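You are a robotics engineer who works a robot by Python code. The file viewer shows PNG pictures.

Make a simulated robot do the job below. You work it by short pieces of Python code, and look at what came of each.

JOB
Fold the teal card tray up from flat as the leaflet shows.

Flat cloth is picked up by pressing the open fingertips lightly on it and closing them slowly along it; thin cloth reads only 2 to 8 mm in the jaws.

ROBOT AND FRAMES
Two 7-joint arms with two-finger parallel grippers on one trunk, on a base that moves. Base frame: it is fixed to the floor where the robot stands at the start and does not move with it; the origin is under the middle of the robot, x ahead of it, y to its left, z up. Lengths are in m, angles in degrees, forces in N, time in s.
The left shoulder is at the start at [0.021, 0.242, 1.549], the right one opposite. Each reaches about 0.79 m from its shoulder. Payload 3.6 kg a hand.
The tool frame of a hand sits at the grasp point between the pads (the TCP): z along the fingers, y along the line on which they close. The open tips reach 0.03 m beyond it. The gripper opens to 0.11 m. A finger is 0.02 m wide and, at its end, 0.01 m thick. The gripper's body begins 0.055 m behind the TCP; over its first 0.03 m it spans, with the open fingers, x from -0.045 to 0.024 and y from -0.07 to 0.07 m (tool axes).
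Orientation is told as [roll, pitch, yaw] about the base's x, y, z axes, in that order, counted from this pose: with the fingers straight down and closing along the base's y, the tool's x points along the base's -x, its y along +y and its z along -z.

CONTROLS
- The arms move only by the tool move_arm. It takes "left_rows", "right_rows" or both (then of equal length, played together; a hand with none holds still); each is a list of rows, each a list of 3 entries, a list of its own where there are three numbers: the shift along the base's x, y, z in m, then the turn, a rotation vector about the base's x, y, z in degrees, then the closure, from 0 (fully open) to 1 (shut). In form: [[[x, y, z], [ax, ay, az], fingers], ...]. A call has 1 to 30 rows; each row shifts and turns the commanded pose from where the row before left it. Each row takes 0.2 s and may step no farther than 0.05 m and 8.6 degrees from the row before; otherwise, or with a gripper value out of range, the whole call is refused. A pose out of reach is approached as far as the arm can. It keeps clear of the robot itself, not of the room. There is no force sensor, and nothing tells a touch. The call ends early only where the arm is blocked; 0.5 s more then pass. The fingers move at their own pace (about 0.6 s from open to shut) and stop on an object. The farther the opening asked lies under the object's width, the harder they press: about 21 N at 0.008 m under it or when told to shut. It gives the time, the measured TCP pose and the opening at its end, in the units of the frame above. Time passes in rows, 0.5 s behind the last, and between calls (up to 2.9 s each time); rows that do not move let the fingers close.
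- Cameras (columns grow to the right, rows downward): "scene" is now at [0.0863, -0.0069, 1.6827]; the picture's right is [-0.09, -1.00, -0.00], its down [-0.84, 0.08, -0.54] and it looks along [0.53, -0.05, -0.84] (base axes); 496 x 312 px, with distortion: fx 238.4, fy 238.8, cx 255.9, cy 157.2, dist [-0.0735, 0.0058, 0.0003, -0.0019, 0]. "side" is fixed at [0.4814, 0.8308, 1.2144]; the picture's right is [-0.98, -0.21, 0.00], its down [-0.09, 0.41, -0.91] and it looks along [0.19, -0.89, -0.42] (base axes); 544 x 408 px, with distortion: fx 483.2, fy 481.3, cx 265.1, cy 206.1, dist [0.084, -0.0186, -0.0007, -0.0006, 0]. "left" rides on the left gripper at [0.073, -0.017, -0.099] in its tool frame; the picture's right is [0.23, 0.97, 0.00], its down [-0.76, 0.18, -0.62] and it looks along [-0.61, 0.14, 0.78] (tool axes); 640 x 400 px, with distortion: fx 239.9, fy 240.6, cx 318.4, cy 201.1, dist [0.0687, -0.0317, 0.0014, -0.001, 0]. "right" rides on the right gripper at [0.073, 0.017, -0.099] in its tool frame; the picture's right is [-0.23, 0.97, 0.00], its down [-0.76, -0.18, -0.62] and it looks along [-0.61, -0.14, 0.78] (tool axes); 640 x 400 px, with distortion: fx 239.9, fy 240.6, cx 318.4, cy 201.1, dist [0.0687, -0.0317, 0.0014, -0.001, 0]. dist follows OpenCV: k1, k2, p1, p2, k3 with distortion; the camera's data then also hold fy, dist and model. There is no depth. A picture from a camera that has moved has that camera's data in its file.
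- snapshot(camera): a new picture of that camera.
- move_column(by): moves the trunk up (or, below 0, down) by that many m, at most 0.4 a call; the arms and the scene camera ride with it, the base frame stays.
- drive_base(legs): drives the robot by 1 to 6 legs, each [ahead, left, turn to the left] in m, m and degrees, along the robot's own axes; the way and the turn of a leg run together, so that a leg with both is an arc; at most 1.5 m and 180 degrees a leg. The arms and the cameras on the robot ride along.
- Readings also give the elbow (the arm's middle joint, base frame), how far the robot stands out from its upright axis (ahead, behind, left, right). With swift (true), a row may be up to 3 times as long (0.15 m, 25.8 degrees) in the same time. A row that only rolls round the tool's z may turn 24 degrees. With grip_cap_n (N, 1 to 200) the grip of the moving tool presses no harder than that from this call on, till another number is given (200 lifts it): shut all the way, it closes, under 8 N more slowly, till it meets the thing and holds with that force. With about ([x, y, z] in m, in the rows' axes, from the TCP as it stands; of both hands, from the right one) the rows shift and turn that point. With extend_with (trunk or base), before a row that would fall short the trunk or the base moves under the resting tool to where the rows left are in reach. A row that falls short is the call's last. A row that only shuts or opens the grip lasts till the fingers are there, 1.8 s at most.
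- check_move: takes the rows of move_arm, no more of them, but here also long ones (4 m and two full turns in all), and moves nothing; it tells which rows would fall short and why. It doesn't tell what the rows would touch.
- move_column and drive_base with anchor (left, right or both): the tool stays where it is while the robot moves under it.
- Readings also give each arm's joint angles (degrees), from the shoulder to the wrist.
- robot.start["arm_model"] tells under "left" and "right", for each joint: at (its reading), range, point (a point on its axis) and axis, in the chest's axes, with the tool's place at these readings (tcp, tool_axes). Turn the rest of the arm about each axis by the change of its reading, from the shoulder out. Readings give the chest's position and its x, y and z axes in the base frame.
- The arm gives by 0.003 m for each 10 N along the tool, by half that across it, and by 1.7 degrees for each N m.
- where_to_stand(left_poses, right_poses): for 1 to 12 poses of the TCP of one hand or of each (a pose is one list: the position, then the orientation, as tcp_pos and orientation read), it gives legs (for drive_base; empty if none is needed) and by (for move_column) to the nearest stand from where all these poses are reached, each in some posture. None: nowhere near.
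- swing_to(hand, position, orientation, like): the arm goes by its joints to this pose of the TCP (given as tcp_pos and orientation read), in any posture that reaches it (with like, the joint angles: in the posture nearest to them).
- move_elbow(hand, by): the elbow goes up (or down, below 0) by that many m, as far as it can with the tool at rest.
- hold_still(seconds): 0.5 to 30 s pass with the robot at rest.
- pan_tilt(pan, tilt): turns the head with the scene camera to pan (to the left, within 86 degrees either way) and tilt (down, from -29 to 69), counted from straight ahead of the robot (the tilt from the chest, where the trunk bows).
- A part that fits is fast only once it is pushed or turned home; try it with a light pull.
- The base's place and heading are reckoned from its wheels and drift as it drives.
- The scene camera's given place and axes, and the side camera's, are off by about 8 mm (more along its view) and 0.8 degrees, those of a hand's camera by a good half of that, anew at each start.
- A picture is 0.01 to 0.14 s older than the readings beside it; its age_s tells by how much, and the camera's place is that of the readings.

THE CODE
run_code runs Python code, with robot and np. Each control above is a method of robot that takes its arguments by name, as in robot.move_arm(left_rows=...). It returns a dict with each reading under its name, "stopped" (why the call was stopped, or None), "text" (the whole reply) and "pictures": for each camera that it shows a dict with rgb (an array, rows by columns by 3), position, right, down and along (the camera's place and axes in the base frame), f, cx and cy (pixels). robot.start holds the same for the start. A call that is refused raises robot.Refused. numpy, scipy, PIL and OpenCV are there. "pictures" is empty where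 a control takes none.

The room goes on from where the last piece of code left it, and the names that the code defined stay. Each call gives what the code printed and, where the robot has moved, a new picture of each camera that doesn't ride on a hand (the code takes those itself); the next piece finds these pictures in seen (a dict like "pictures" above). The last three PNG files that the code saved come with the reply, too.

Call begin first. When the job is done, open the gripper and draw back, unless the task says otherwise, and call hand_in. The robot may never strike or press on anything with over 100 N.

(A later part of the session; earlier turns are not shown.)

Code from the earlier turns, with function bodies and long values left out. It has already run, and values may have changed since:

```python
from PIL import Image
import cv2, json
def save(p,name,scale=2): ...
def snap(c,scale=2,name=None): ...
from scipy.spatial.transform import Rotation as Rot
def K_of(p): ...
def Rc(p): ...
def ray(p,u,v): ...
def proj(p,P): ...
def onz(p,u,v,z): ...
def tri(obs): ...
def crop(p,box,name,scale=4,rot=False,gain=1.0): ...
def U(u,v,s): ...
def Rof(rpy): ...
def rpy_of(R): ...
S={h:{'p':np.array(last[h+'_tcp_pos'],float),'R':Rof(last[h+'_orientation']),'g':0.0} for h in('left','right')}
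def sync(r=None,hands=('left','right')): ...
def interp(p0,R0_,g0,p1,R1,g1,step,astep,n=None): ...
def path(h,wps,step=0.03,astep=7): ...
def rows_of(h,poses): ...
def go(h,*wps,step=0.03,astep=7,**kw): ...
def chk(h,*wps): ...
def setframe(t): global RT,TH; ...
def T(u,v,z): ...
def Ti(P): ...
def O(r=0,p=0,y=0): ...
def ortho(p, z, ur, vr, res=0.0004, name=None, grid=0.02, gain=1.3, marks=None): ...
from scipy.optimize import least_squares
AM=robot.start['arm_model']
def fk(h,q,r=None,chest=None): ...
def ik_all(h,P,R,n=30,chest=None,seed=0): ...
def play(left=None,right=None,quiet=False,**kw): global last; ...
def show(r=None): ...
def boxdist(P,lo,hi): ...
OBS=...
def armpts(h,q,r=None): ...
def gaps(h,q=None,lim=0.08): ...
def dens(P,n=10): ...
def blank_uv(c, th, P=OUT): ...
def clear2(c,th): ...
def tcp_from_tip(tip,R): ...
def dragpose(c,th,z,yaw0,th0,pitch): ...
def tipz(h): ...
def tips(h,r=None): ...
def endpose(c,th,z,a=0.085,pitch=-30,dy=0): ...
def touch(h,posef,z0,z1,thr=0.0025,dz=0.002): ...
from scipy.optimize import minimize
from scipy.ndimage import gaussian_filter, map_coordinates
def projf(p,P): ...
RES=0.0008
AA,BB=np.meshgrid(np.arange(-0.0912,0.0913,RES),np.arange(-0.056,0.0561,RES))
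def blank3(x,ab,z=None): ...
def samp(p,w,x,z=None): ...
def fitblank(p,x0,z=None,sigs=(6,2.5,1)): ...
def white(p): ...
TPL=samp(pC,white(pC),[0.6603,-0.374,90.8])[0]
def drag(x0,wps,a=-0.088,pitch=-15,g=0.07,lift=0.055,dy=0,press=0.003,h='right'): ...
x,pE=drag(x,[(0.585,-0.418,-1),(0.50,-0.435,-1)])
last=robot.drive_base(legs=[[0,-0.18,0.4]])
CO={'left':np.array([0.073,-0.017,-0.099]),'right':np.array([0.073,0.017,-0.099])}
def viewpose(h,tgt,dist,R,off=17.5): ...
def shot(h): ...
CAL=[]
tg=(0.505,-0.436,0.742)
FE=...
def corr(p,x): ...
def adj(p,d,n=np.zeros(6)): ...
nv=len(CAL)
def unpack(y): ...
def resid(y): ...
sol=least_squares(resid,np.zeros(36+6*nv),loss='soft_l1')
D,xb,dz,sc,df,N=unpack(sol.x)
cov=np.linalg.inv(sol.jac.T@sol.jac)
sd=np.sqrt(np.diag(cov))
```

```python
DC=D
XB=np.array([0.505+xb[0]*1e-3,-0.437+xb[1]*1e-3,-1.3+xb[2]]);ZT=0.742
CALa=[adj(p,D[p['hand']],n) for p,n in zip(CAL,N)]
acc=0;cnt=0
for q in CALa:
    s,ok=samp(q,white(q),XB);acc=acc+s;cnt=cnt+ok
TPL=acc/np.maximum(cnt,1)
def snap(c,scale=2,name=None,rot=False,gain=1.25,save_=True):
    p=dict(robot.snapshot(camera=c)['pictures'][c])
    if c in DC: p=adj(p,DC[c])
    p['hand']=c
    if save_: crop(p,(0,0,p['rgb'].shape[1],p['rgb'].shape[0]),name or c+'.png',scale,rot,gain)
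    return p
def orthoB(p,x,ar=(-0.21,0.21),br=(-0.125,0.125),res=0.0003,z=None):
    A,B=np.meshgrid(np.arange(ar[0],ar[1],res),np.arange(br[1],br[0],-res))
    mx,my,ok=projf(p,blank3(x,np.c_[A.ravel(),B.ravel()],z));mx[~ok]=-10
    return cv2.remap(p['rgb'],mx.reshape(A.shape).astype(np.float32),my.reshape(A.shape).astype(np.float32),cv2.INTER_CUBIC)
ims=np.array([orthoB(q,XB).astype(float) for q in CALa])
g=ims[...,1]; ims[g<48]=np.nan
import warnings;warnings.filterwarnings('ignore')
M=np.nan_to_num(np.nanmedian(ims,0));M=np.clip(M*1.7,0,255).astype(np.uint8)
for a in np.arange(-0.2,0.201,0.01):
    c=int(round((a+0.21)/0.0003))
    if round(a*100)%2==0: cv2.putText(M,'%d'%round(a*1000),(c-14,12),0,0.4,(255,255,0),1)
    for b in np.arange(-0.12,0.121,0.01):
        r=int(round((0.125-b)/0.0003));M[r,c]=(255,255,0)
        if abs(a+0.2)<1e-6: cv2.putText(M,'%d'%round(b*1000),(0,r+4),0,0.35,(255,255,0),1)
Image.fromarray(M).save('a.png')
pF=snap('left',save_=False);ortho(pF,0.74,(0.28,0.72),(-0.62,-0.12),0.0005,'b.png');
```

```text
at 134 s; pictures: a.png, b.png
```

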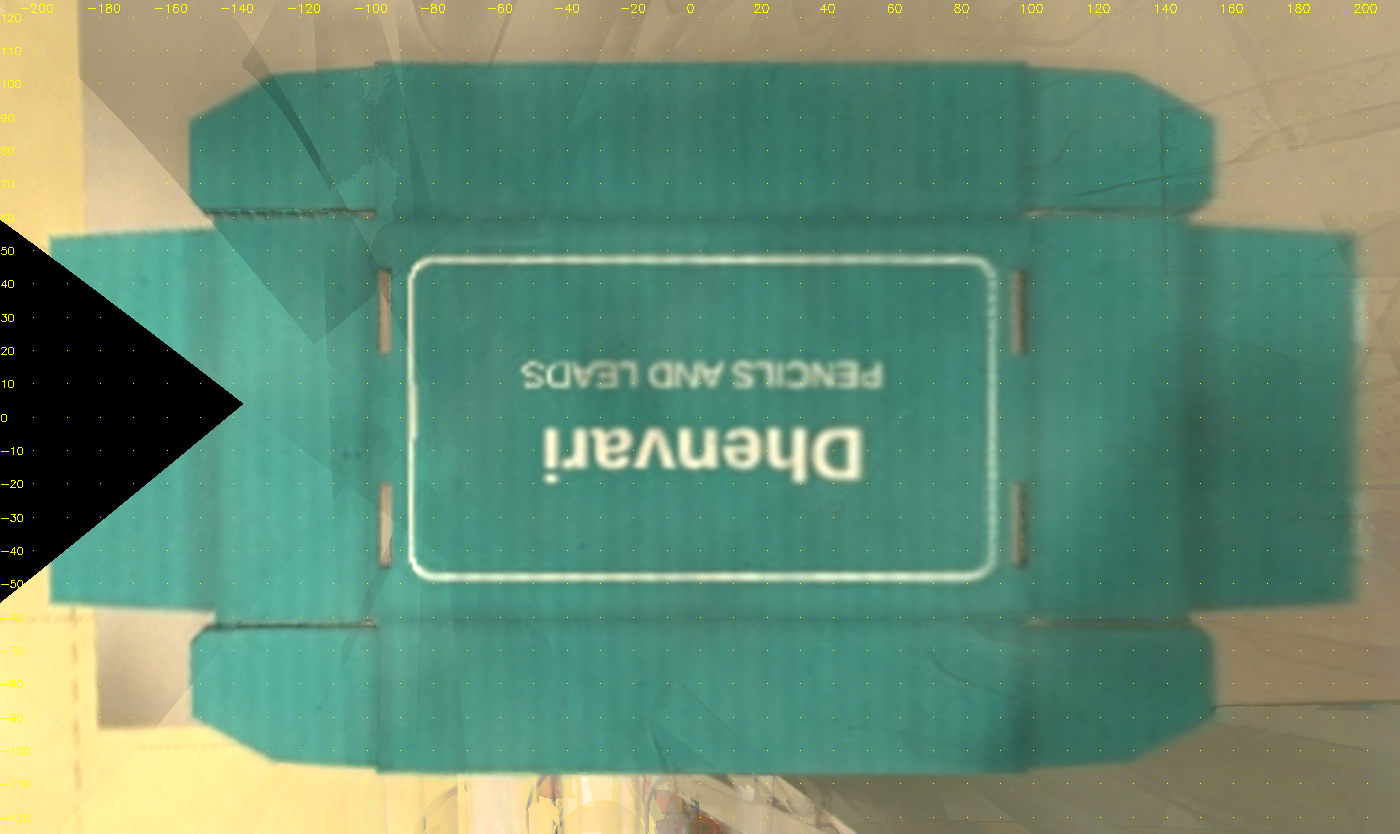

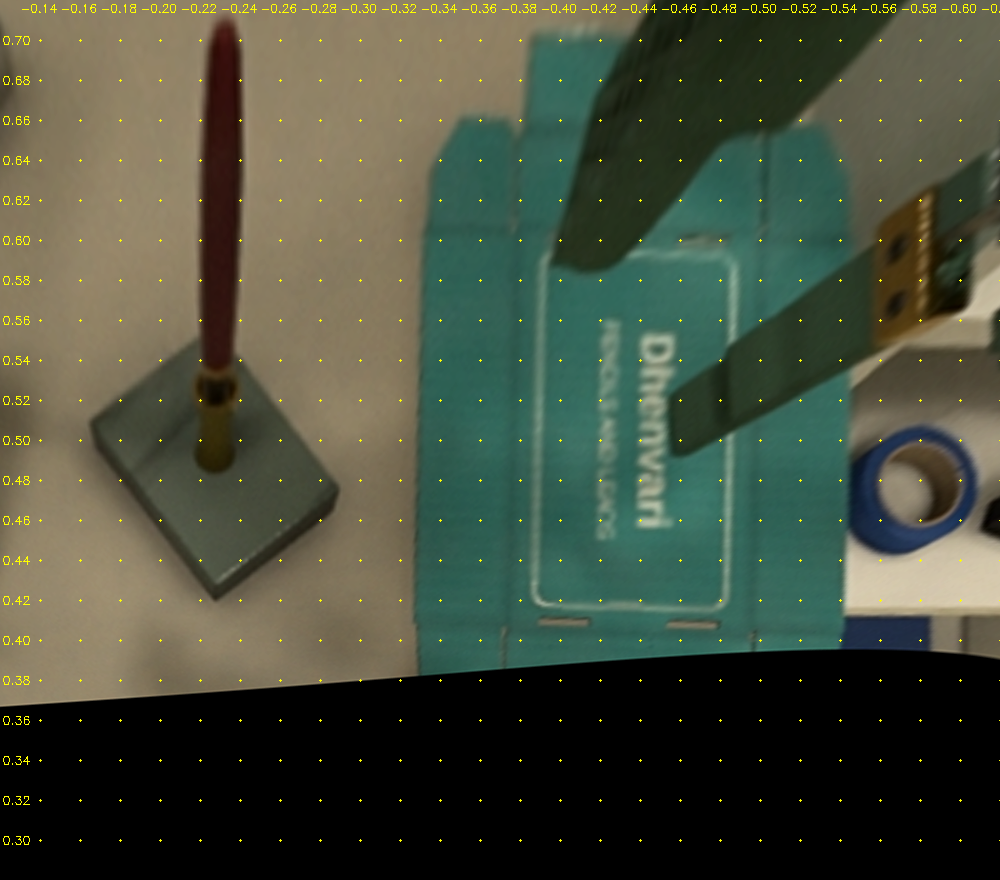

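```python
OBS['table']=([0.319,-0.527,0.70],[0.87,0.7,0.740]);OBS['pen']=([0.47,-0.238,0.74],[0.492,-0.218,0.915]);OBS['penbase']=([0.42,-0.288,0.74],[0.545,-0.165,0.757])
OBS.pop('leaflet');OBS['leaf_lo']=([0.34,-0.105,0.74],[0.56,0.4,0.83]);OBS['leaf_mid']=([0.39,-0.105,0.83],[0.54,0.4,0.92]);OBS['leaf_hi']=([0.45,-0.105,0.92],[0.55,0.4,1.01])
def jac(h,q):
    m=AM[h];R=np.eye(3);t=np.zeros(3);ax=[];pt=[]
    for i in range(7):
        a=np.array(m['axis'][i]);a=a/np.linalg.norm(a);p=np.array(m['point'][i]);ax.append(R@a);pt.append(R@p+t)
        Ri=cv2.Rodrigues(a*np.radians(q[i]-m['at'][i]))[0];t=R@(p-Ri@p)+t;R=R@Ri
    P=R@np.array(m['tcp'])+t;Rt=R@np.array(m['tool_axes']).T
    C=np.array(last['chest axes']).T;c=np.array(last['chest position'])
    J=np.array([np.r_[C@np.cross(a,P-p),C@a*0.3] for a,p in zip(ax,pt)]).T
    return C@P+c,C@Rt,J
def predict(h,poses):
    q=np.array(last[h+'_joint angles'],float);rg=np.array(AM[h]['range']);Q=[];worst=0
    for p,R,g in poses:
        for it in range(12):
            P,Rt,J=jac(h,q);e=np.r_[p-P,Rot.from_matrix(R@Rt.T).as_rotvec()*0.3]
            if np.linalg.norm(e)<3e-4: break
            mg=np.minimum(q-rg[:,0],rg[:,1]-q);Wt=np.diag(np.clip(mg/25,0.02,1))
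            q=np.clip(q+np.degrees(Wt@J.T@np.linalg.solve(J@Wt@J.T+1e-5*np.eye(6),e)),rg[:,0],rg[:,1])
        worst=max(worst,np.linalg.norm(e));Q.append(q.copy())
    return Q,worst
def armpts(h,q,r=None,g=None):
    P,R,pts=fk(h,q,r)
    segs=[(pts[1],pts[3],0.06,'upper'),(pts[3],pts[5],0.052,'fore'),(pts[5],P-R[:,2]*0.11,0.05,'wrist'),(P-R[:,2]*0.085-R[:,1]*0.055-R[:,0]*0.01,P-R[:,2]*0.085+R[:,1]*0.055-R[:,0]*0.01,0.04,'body'),
          (P+R@np.array([0.05,0,-0.15]),P+R@(CO[h]+[0.008,0,-0.01]),0.028,'cam')]
    return [(Ti(a+(b-a)*t),rad,n) for a,b,rad,n in segs for t in np.linspace(0,1,7)]
def armgap(ql,qr):
    A=armpts('left',ql);B=armpts('right',qr)
    PA=np.array([a[0] for a in A]);PB=np.array([b[0] for b in B]);d=np.linalg.norm(PA[:,None]-PB[None],axis=2)-np.array([a[1] for a in A])[:,None]-np.array([b[1] for b in B])[None]
    i,j=np.unravel_index(d.argmin(),d.shape);return round(float(d[i,j]),3),A[i][2],B[j][2]
def precheck(P,lim=0.005,verbose=True):
    Qs={};out={}
    for h in P:
        Qs[h],w=predict(h,P[h])
        if w>0.003: out[h+' ik']=(round(w,4),'')
        for q in Qs[h][::2]+Qs[h][-1:]:
            for k,v in gaps(h,q,0.03).items():
                if h+':'+k not in out or v<out[h+':'+k]: out[h+':'+k]=v
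    n=max(len(v) for v in Qs.values());ag=(9,)
    for i in list(range(0,n,2))+[n-1]:
        qq=[Qs[h][min(i,len(Qs[h])-1)] if h in Qs else last[h+'_joint angles'] for h in('left','right')];ag=min(ag,armgap(*qq))
    if ag[0]<0.04: out['arms']=ag
    if verbose and out: print('  precheck',out)
    return out,all(v[0]>lim for k,v in out.items() if not k.endswith('ik') and k!='arms') and ag[0]>-0.005
def mv(left=None,right=None,step=0.03,astep=7,quiet=True,force=False,**kw):
    P={h:path(h,w,step,astep) for h,w in(('left',left),('right',right)) if w}
    out,ok=precheck(P)
    if not ok and not force: raise RuntimeError('precheck failed, nothing moved')
    return play(**P,quiet=quiet,**kw)
# fold model (mm)
HA,HB,HW,HE=100.5,60.5,46.0,97.5
def rotax(p,a,deg):
    R=Rot.from_rotvec(np.array(a,float)*np.radians(deg)).as_matrix();M=np.eye(4);M[:3,:3]=R;M[:3,3]=np.array(p)-R@np.array(p,float);return M
def panels(F):
    g=lambda k:F.get(k,0.0);out={}
    ap=lambda M,pts:(np.c_[np.array(pts,float),np.zeros(len(pts)),np.ones(len(pts))]@M.T)[:,:3]
    out['floor']=ap(np.eye(4),[(HA,HB),(HA,-HB),(-HA,-HB),(-HA,HB)])
    for sb,nb in((1,'L'),(-1,'R')):
        M=rotax((0,sb*HB,0),(sb,0,0),g(nb));out[nb]=ap(M,[(HE,sb*HB),(HE,sb*106.5),(-HE,sb*106.5),(-HE,sb*HB)])
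        for sa,na in((1,'P'),(-1,'M')):
            M2=M@rotax((sa*HE,0,0),(0,-sa,0),g(nb+na))
            out[nb+na]=ap(M2,[(sa*a,sb*b) for a,b in((HE,62.5),(HE,105),(130,103),(153.5,89),(153.5,67),(149,62.5))])
    for sa,na in((1,'P'),(-1,'M')):
        M=rotax((sa*HA,0,0),(0,-sa,0),g(na));out[na]=ap(M,[(sa*HA,61),(sa*147,61),(sa*147,-61),(sa*HA,-61)])
        M2=M@rotax((sa*147,0,0),(0,-sa,0),g(na+'i')/2)@rotax((sa*152,0,0),(0,-sa,0),g(na+'i')/2);out[na+'i']=ap(M2,[(sa*152,57),(sa*196,54.5),(sa*196,-54.5),(sa*152,-57)])
    return out
def B3(x,abz):
    abz=np.atleast_2d(np.array(abz,float))*1e-3;uv=blank_uv(x[:2],x[2],abz[:,:2]);return np.c_[uv,ZT-0.0007+abz[:,2]]@RT.T
def overlay(p,x,F,name,scale=2.2,rot=False,only=None,gain=1.4,box=None):
    im=cv2.resize(np.clip(p['rgb']*float(gain),0,255).astype(np.uint8),None,fx=scale,fy=scale,interpolation=cv2.INTER_CUBIC)
    for k,v in panels(F).items():
        if only and k not in only: continue
        mx,my,ok=projf(p,B3(x,dens(v,14)))
        for a,b in zip(mx[ok],my[ok]): cv2.circle(im,(int((a+.5)*scale),int((b+.5)*scale)),1,(255,60,60) if len(k)==2 else (255,255,0),-1)
    if box: im=im[int(box[1]*scale):int(box[3]*scale),int(box[0]*scale):int(box[2]*scale)]
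    if rot: im=im[::-1,::-1]
    Image.fromarray(np.ascontiguousarray(im)).save(name)
def bpose(x,abz,yaw,pitch,roll=0):
    R=O(roll,pitch,x[2]+yaw);return (tcp_from_tip(B3(x,abz)[0],R),R)
x=XB.copy()
mv(right=[(T(0.33,-0.66,0.88),O(0,-35,60),0.27)])
p,R=bpose(x,(-20,0,60),-90,-25)
mv(left=[(T(0.38,-0.36,0.96),O(0,-20,-45),0.18),(p,R)],quiet=False);print(gaps('left'),Ti(last['left_elbow']))
pL=snap('left');x,s=fitblank(pL,x);print(x,s);overlay(pL,x,{},'left.png')
```

```text
t 139.3 stopped: None
  left uvz [ 0.4806 -0.4252  0.8299] rpy [ -0.3 -25.1 -91.4] w 0.09 err mm [-2.  -0.5  1.4] j [84, 22, -96, 72, 117, -67, -30]
  right uvz [ 0.3298 -0.6599  0.8768] rpy [ -0.1 -35.2  59.9] w 0.0799 err mm [-0.2  0.1 -3.2] j [23, 52, -28, 131, 85, -85, 14]
{'pen': (0.038, 'cam')} [ 0.29042977 -0.14817505  1.0787    ]
[ 0.50090156 -0.43804278 -1.3043524 ] 0.9897767994204535
at 139 s; pictures: scene, side, left.png
```

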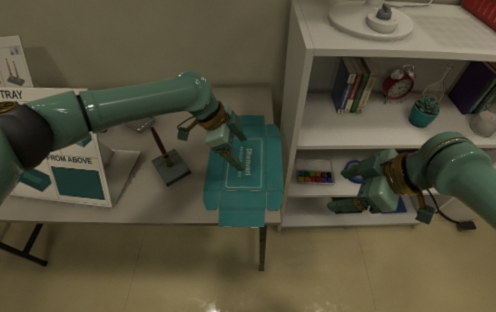

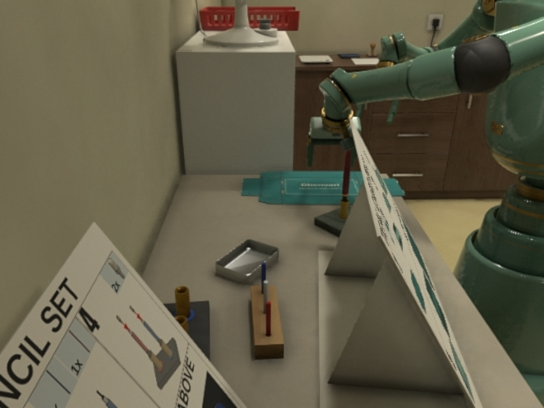

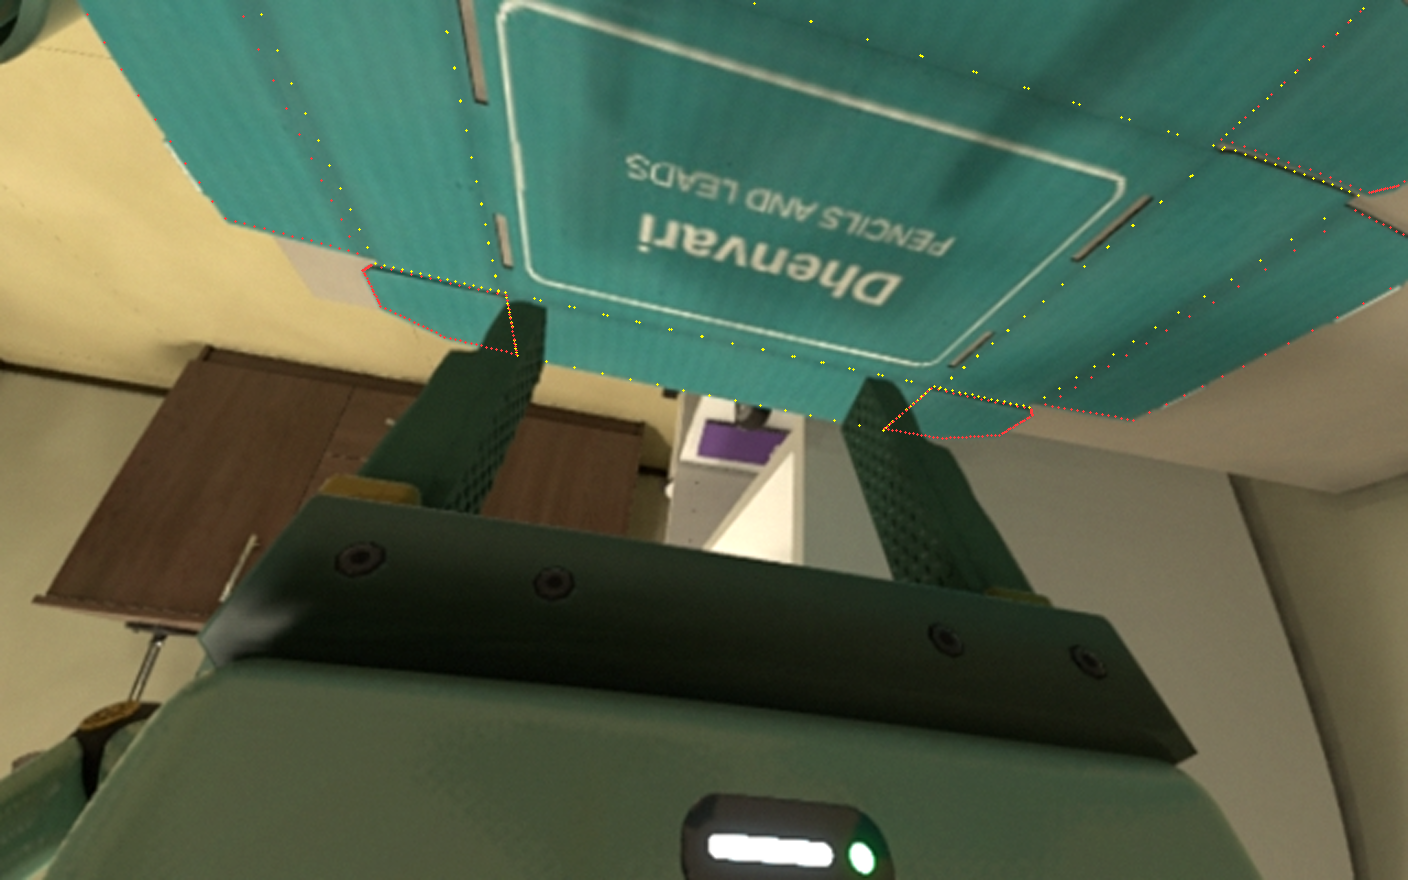

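```python
def zhold(pitch,press=3.0): return 0.7+9.5*np.sin(np.radians(abs(pitch)))-press   # mm above the card's mid-plane
mv(left=[(*bpose(x,(25,0,25),-90,-25),0.27)])
mv(left=[bpose(x,(25,0,10),-90,-25),bpose(x,(25,0,zhold(25)),-90,-25)],step=0.006,quiet=False)
x1=np.array([0.365,-0.463,x[2]])
mv(left=[bpose([0.43,-0.455,x[2]],(25,0,zhold(25)),-90,-25),bpose(x1,(25,0,zhold(25)),-90,-25)],step=0.008,quiet=False)
pL=snap('left');x,s=fitblank(pL,x1);print(x,s);overlay(pL,x,{},'left.png')
```

```text
t 141.3 stopped: None
  left uvz [ 0.5251 -0.4266  0.7737] rpy [  0.1 -25.1 -91.6] w 0.08 err mm [-1.1 -0.6  3.5] j [77, 9, -91, 41, 122, -69, -49]
  right uvz [ 0.3294 -0.6603  0.8768] rpy [ -0.1 -35.2  59.9] w 0.0799 err mm [-0.6 -0.3 -3.2] j [23, 51, -29, 130, 85, -84, 14]
t 145.5 stopped: None
  left uvz [ 0.3901 -0.4521  0.7735] rpy [  0.1 -25.  -91.4] w 0.0799 err mm [-0.1 -1.2  3.3] j [81, 24, -105, 89, 98, -52, -14]
  right uvz [ 0.33   -0.6602  0.8772] rpy [ -0.1 -35.2  59.9] w 0.0799 err mm [ 0.  -0.2 -2.8] j [23, 51, -29, 130, 85, -84, 14]
[ 0.40379622 -0.46471414  0.0404134 ] 0.8494741989392679
at 146 s; pictures: scene, side, left.png
```

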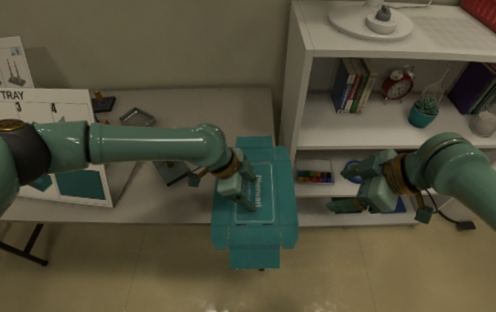

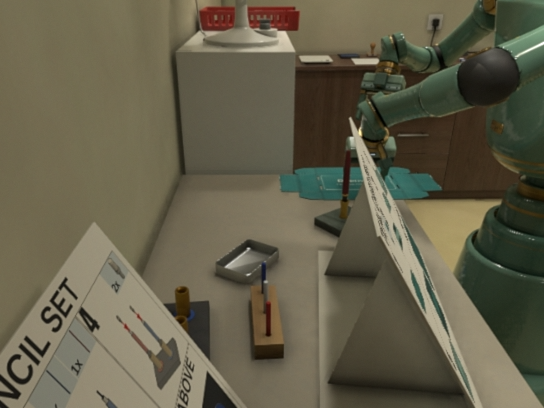

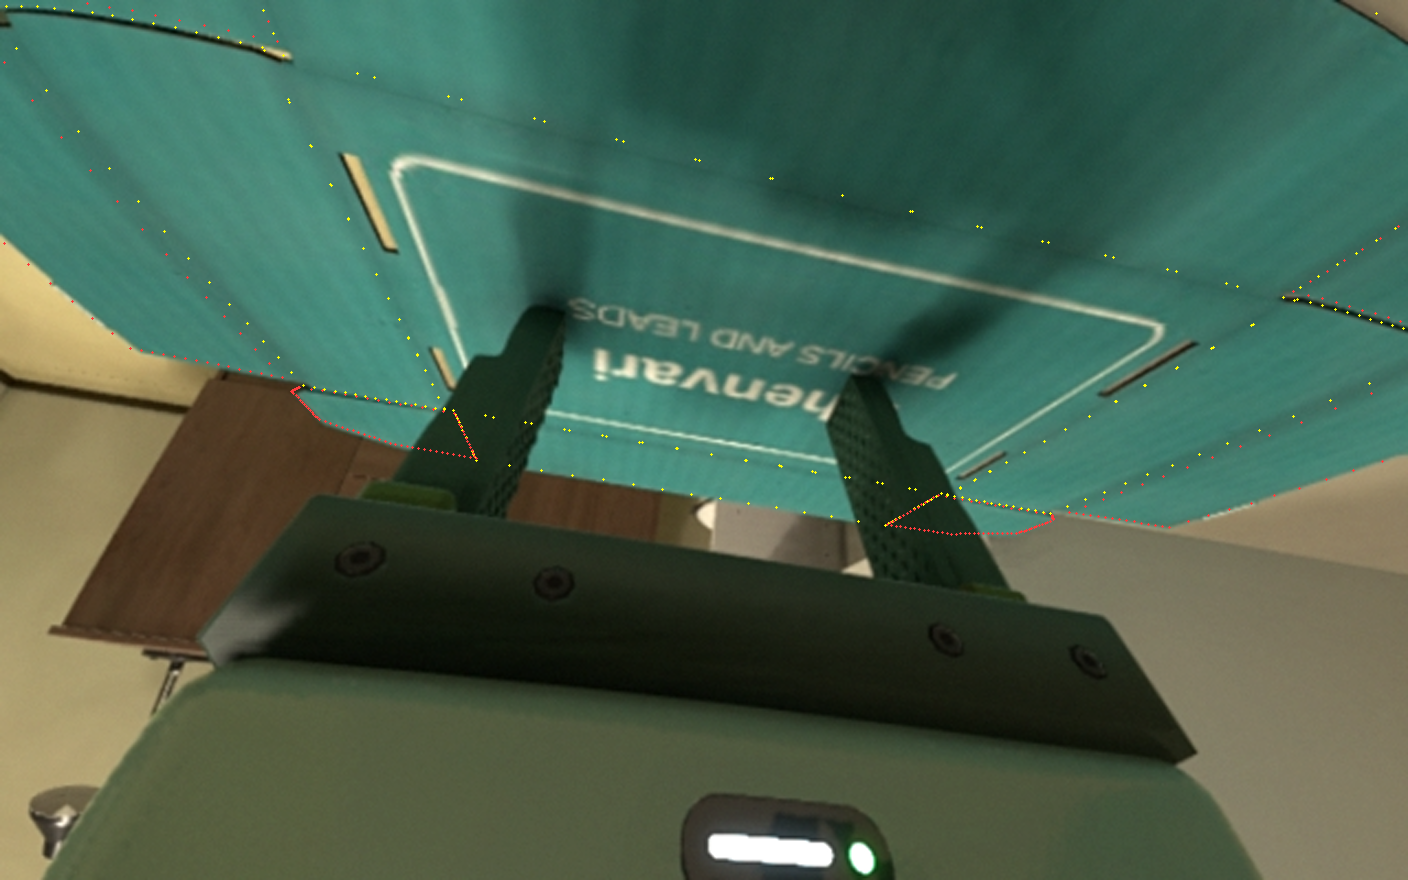

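```python
def foldpose(x,c0,nyaw,phi,pitch=-45,L=46.0,s=12.0,extra=(0,0),yawoff=0):
    # c0: point on the crease (a,b) mm; nyaw: outward direction of the flap in the blank's axes (deg)
    eps=np.radians(90-abs(pitch));f=np.radians(phi)
    if f<eps: C=L*np.array([np.cos(f),np.sin(f)])-s*np.array([np.cos(eps),np.sin(eps)])
    else: C=(L-s)*np.array([np.cos(f),np.sin(f)])
    C=C+0.8*np.array([np.sin(f),-np.cos(f)])+np.array(extra)
    n=np.array([np.cos(np.radians(nyaw)),np.sin(np.radians(nyaw))])
    P=B3(x,[*(np.array(c0)+n*C[0]),C[1]])[0]
    R=O(0,pitch,x[2]+nyaw+180+yawoff)
    return (tcp_from_tip(P+0.0095*R[:,0],R),R)
fR=lambda phi,**k:foldpose(x,(0,-HB),-90,phi,**k)
mv(right=[fR(-10,extra=(50,40)),fR(-10,extra=(35,-5))],quiet=False);print(gaps('right'),Ti(last['right_elbow']))
pR=snap('right');overlay(pR,x,{},'right.png')
```

```text
t 148.0 stopped: None
  left uvz [ 0.3896 -0.4521  0.7733] rpy [  0.  -25.1 -91.4] w 0.0799 err mm [-0.6 -1.2  3.1] j [80, 24, -105, 89, 98, -52, -14]
  right uvz [ 0.4047 -0.6212  0.7327] rpy [ -0.  -44.9  90. ] w 0.0799 err mm [ 0.8  3.6 -0.8] j [33, 28, -35, 78, 104, -83, -53]
{'shelf': (0.067, 'body')} [ 0.13524434 -0.85361709  0.9162    ]
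at 148 s; pictures: scene, side, right.png
```

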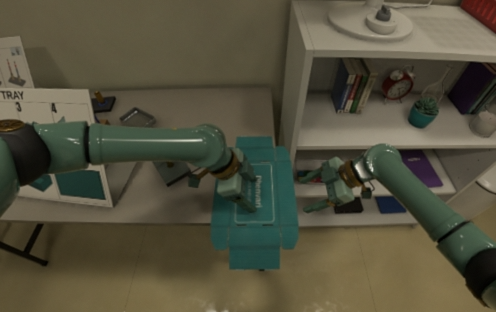

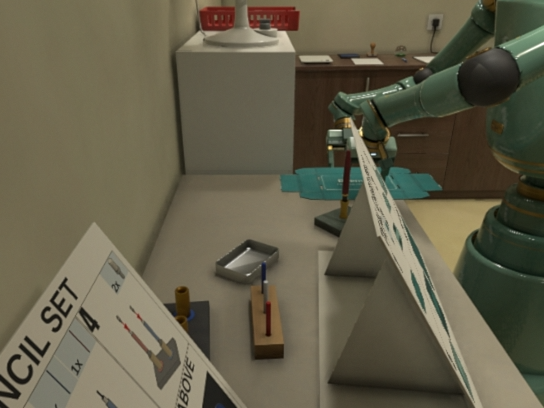

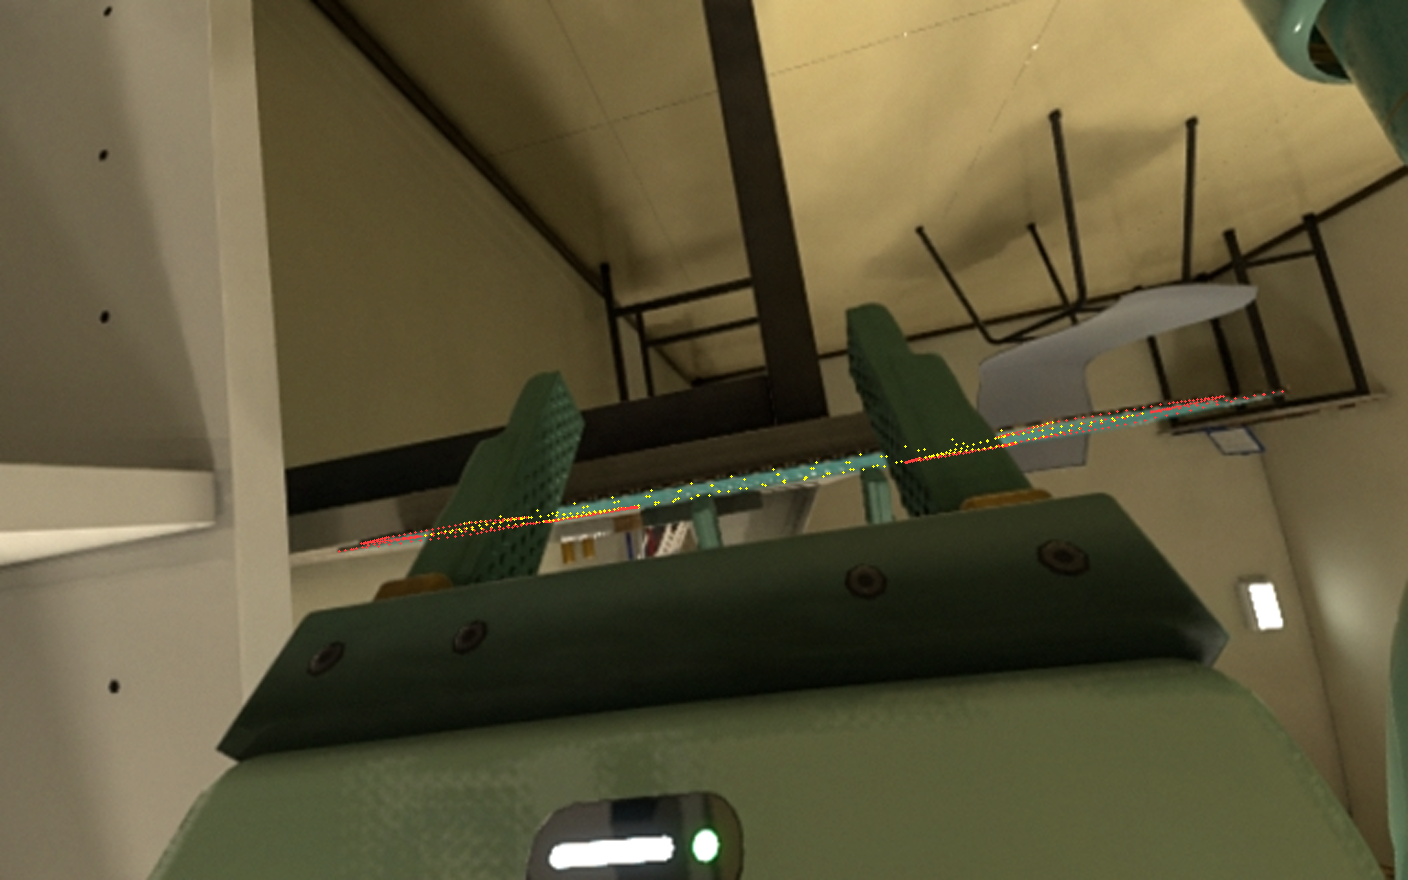

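```python
mv(right=[fR(-10,extra=(0,-3))],step=0.01)
mv(right=[fR(f) for f in range(-10,51,10)],step=0.01,quiet=False)
pR=snap('right');pL=snap('left');xx,s=fitblank(pL,x);print(xx,s)
overlay(pR,xx,{'R':50},'right.png');overlay(pL,xx,{'R':50},'left.png')
```

```text
t 151.0 stopped: None
  left uvz [ 0.3885 -0.4533  0.7742] rpy [  0.  -25.  -91.5] w 0.08 err mm [-1.7 -2.4  4. ] j [81, 24, -105, 89, 98, -52, -14]
  right uvz [ 0.4028 -0.5786  0.779 ] rpy [ -0.1 -44.7  90.2] w 0.0799 err mm [-1.1 -3.  -2.3] j [36, 27, -37, 87, 100, -85, -40]
[ 0.4041706  -0.46492037 -0.0835629 ] 0.8519659041184278
at 151 s; pictures: scene, side, right.png, left.png
```

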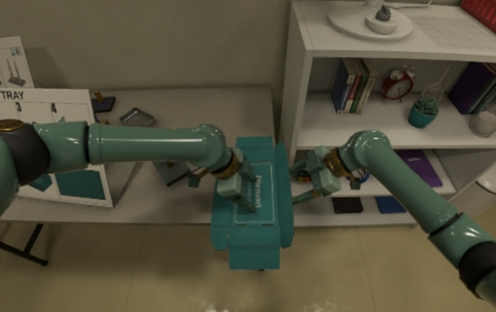

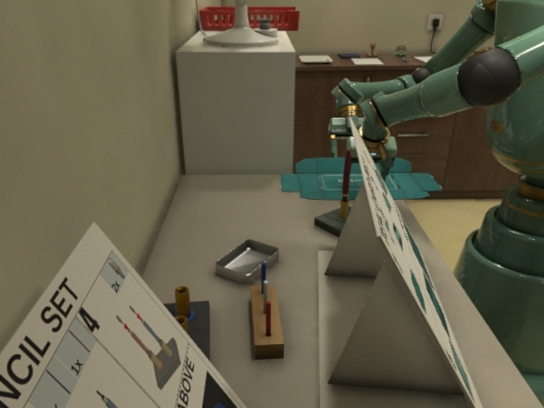

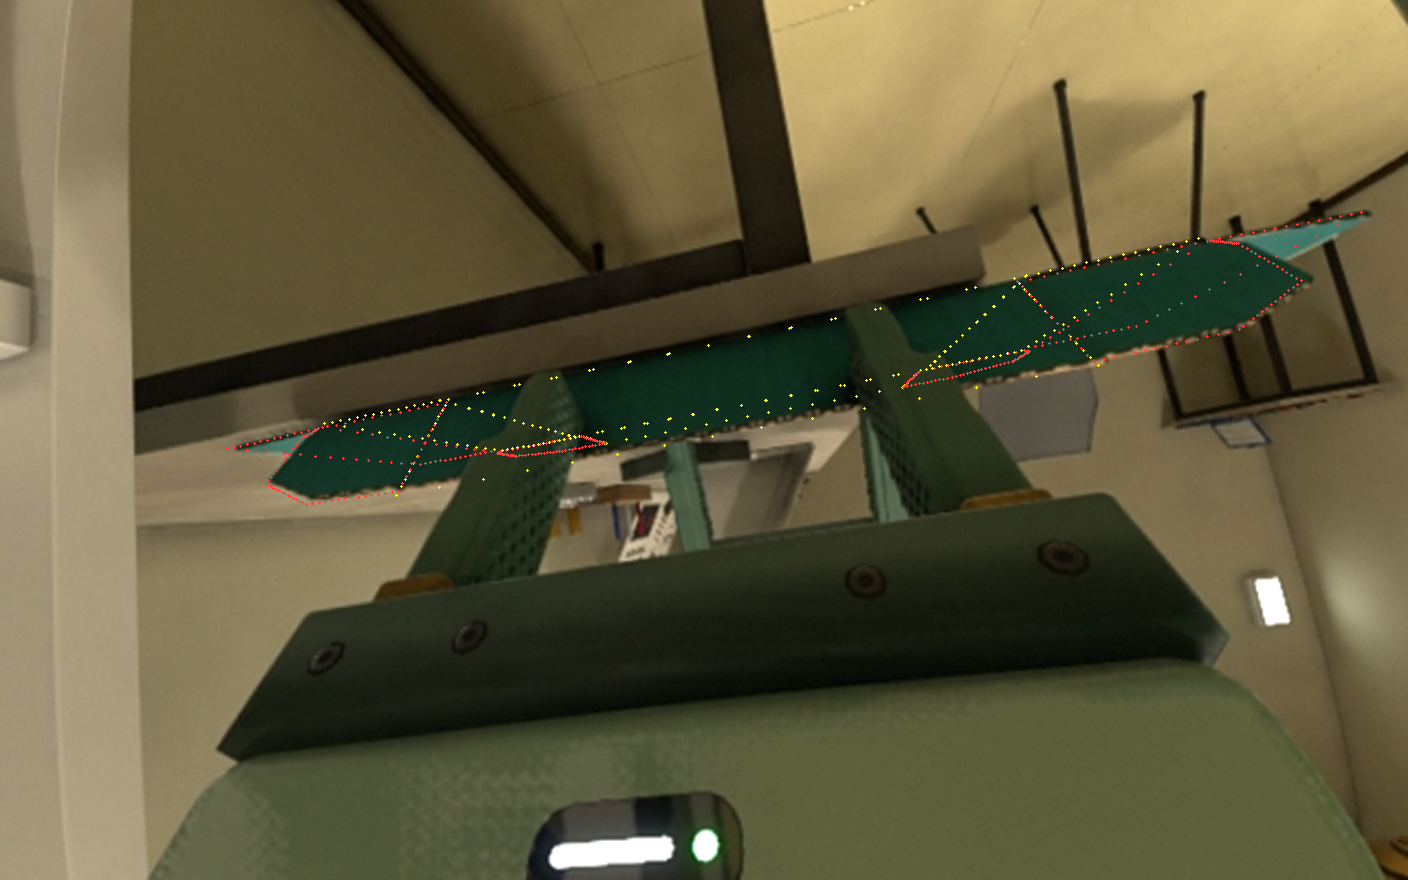

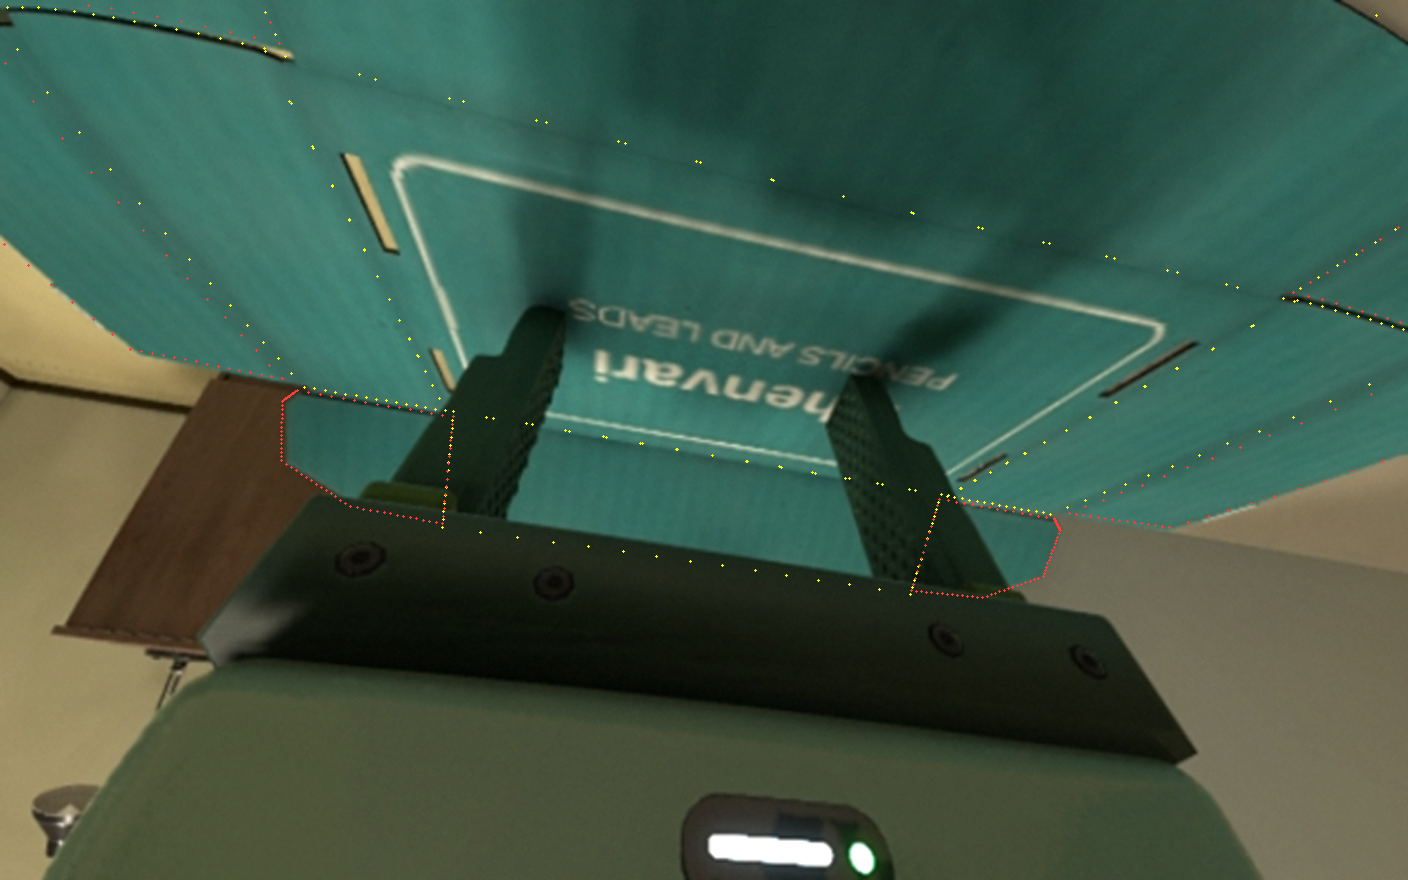

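```python
def edgescore(p,x,F,keys,edges=None):
    if 'grad' not in p:
        im=cv2.GaussianBlur(np.log(p['rgb'].astype(np.float32)+12),(0,0),0.8)
        p['grad']=(cv2.Sobel(im,cv2.CV_32F,1,0,ksize=3),cv2.Sobel(im,cv2.CV_32F,0,1,ksize=3))
    gx,gy=p['grad'];tot=0;n=0;PN=panels(F)
    for k in keys:
        v=PN[k];m=len(v)
        for i in range(m):
            if len(k)==1 and i==m-1: continue
            L=np.linalg.norm(v[(i+1)%m]-v[i]);t=np.linspace(0.05,0.95,max(2,int(L/3)))
            mx,my,ok=projf(p,B3(x,v[i]+(v[(i+1)%m]-v[i])*t[:,None]))
            if ok.sum()<2: continue
            mx,my=mx[ok],my[ok];d=np.array([mx[-1]-mx[0],my[-1]-my[0]]);d/=np.linalg.norm(d)+1e-9
            gg=np.array([-d[1]*map_coordinates(gx[...,c],[my,mx],order=1)+d[0]*map_coordinates(gy[...,c],[my,mx],order=1) for c in range(3)])
            tot+=np.minimum(np.linalg.norm(gg,axis=0),1.5).sum();n+=len(mx)
    return tot/max(n,20)
def fitang(ps_,x,F,k,rng,keys=None,step=1.5):
    if isinstance(ps_,dict): ps_=[ps_]
    A=np.arange(rng[0],rng[1]+.1,step);sc=np.array([sum(edgescore(p,x,{**F,k:a},keys or [k]) for p in ps_) for a in A])
    pk=[i for i in np.argsort(-sc) if (i==0 or sc[i]>=sc[i-1]) and (i==len(A)-1 or sc[i]>=sc[i+1])][:3]
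    print(' fit',k,[(float(A[i]),round(float(sc[i]),2)) for i in pk]);return float(A[pk[0]])
mv(right=[fR(f) for f in range(60,101,10)],step=0.01,quiet=False)
pR=snap('right');a1=fitang(pR,x,{},'R',(30,130),['R','RP','RM']);overlay(pR,x,{'R':a1},'a.png')
mv(right=[fR(f) for f in range(90,49,-10)]+[fR(50,extra=(25,5)),fR(50,extra=(30,60))],step=0.015)
pR=snap('right');a2=fitang(pR,x,{},'R',(10,130),['R','RP','RM']);overlay(pR,x,{'R':a2},'right.png')
```

```text
t 152.4 stopped: None
  left uvz [ 0.388  -0.4507  0.7725] rpy [  0.  -25.1 -91.6] w 0.08 err mm [-2.3  0.2  2.3] j [80, 24, -105, 89, 98, -52, -14]
  right uvz [ 0.4044 -0.5491  0.7898] rpy [ -0.1 -44.8  90.2] w 0.0798 err mm [ 0.5 -1.1  0.4] j [37, 24, -39, 88, 98, -84, -36]
 fit R [(94.5, 0.75), (103.5, 0.72), (30.0, 0.59)]
 fit R [(31.0, 1.34), (64.0, 1.06), (13.0, 0.87)]
at 155 s; pictures: scene, side, a.png, right.png
```

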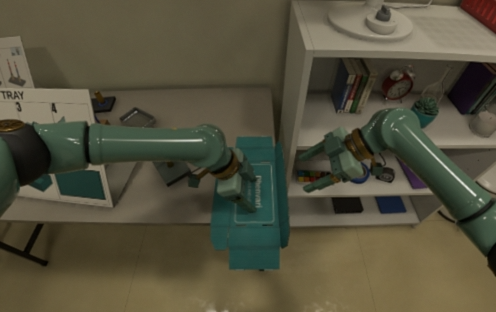

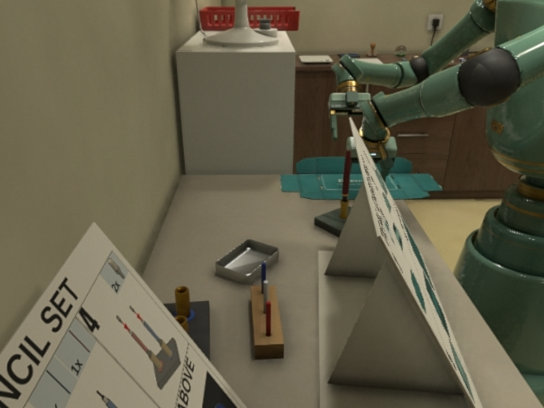

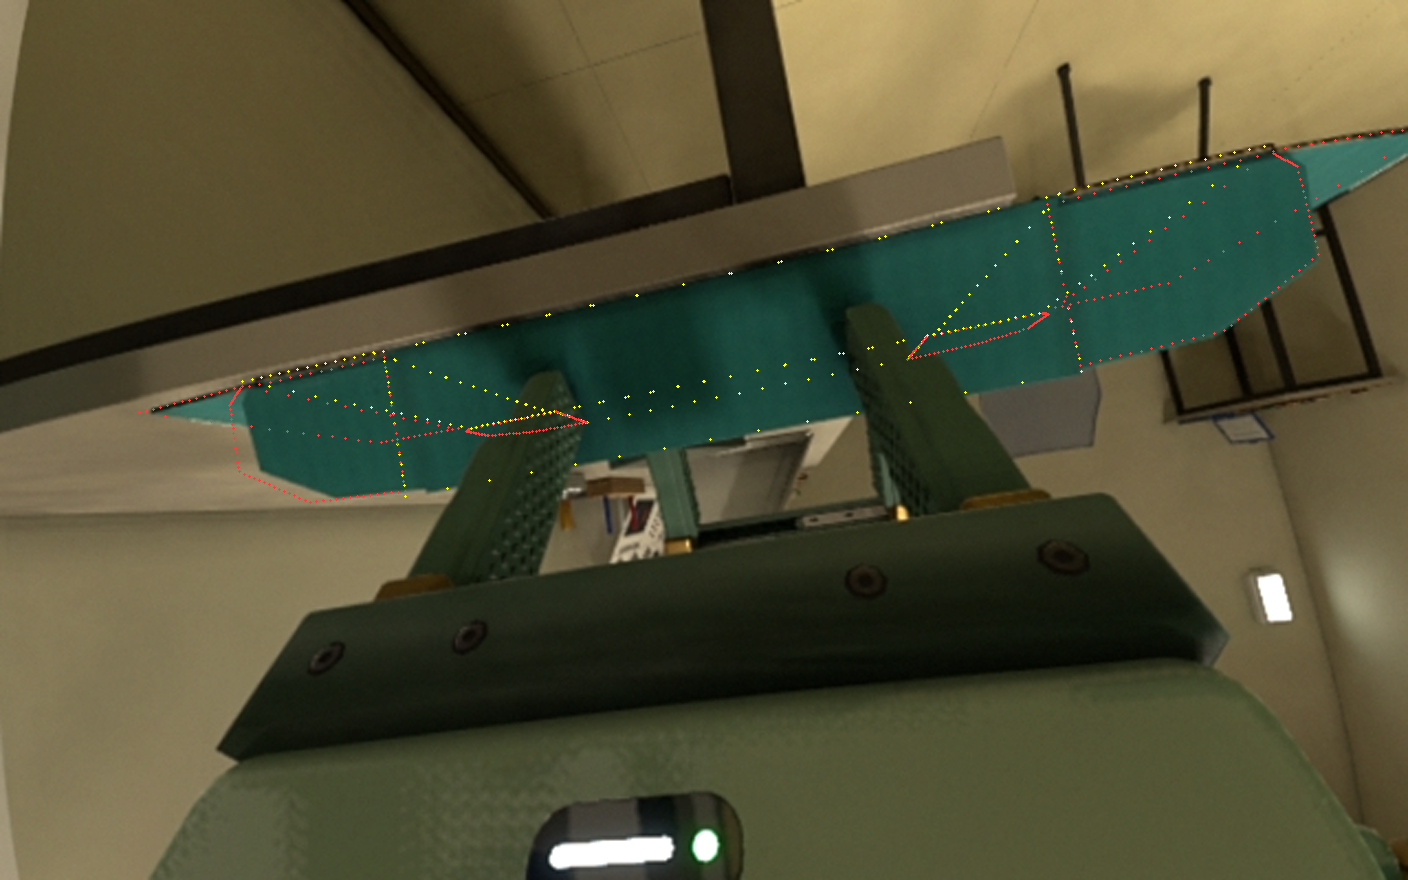

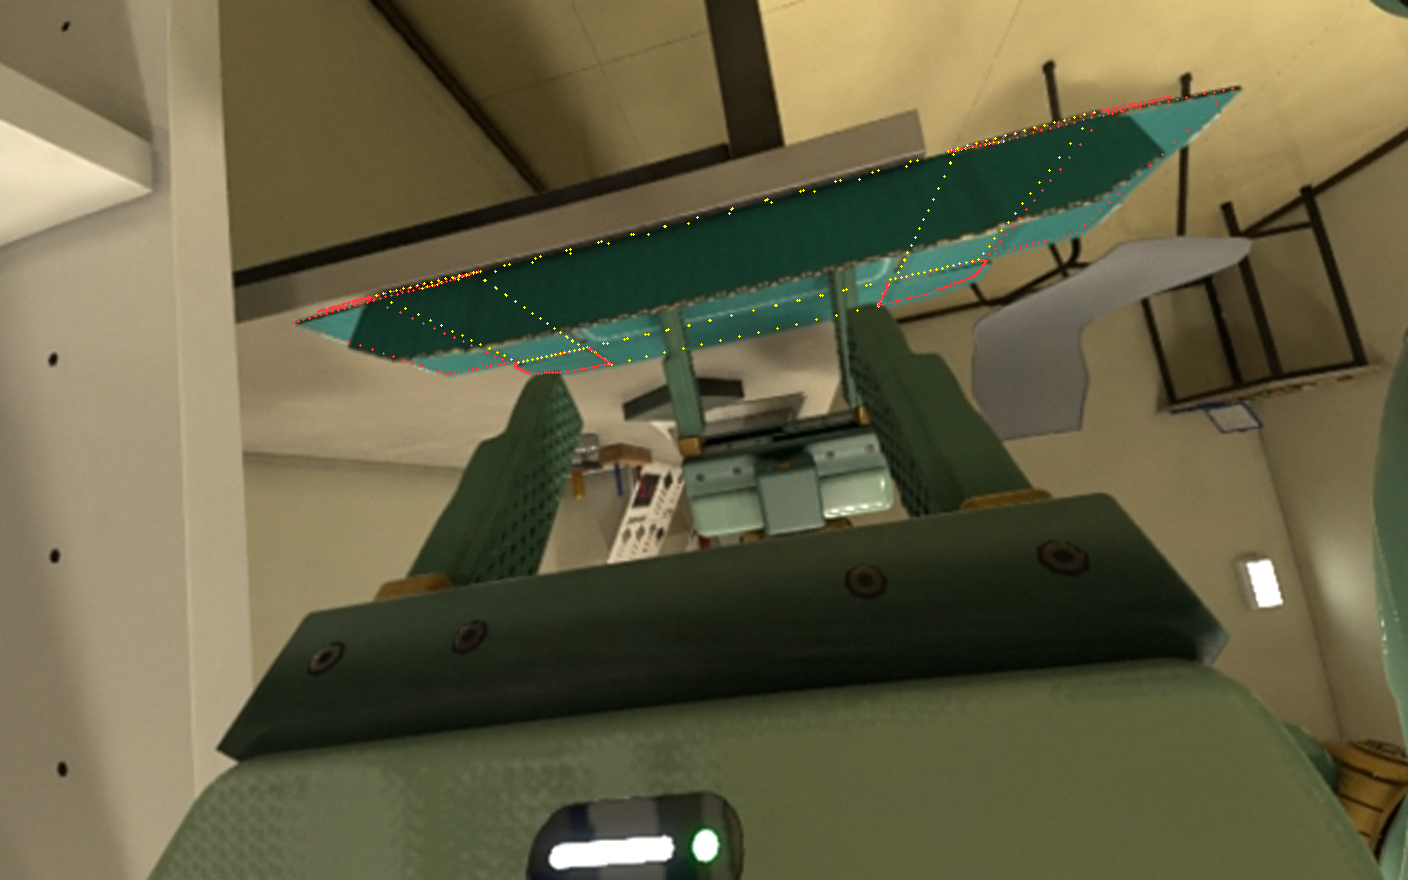

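```python
mv(right=[fR(50,extra=(15,5)),fR(50)],step=0.02)
mv(right=[fR(f) for f in range(60,131,10)],step=0.01,quiet=False)
pR=snap('right');pL=snap('left');xx,s=fitblank(pL,x);print(xx,s);a1=fitang([pR,pL],xx,{},'R',(100,160),['R','RP','RM']);overlay(pL,xx,{'R':a1},'a.png')
mv(right=[fR(f) for f in range(120,69,-10)]+[fR(70,extra=(25,5)),fR(70,extra=(25,75))],step=0.015)
pR=snap('right');pL=snap('left');a2=fitang([pR,pL],xx,{},'R',(50,130),['R','RP','RM']);overlay(pR,xx,{'R':a2},'right.png')
```

```text
t 158.3 stopped: None
  left uvz [ 0.388  -0.4508  0.7725] rpy [  0.  -25.1 -91.4] w 0.08 err mm [-2.3  0.1  2.3] j [80, 24, -105, 89, 98, -52, -14]
  right uvz [ 0.4043 -0.5328  0.782 ] rpy [  0.  -44.8  90.2] w 0.0796 err mm [ 0.4 -0.9 -0.4] j [37, 22, -40, 86, 96, -83, -36]
[ 0.40406946 -0.46395963 -0.11576604] 0.7745921011463845
 fit R [(130.0, 1.55), (112.0, 1.15), (158.5, 1.14)]
 fit R [(84.5, 1.5), (110.0, 1.32), (102.5, 1.12)]
at 161 s; pictures: scene, side, a.png, left.png, right.png
```

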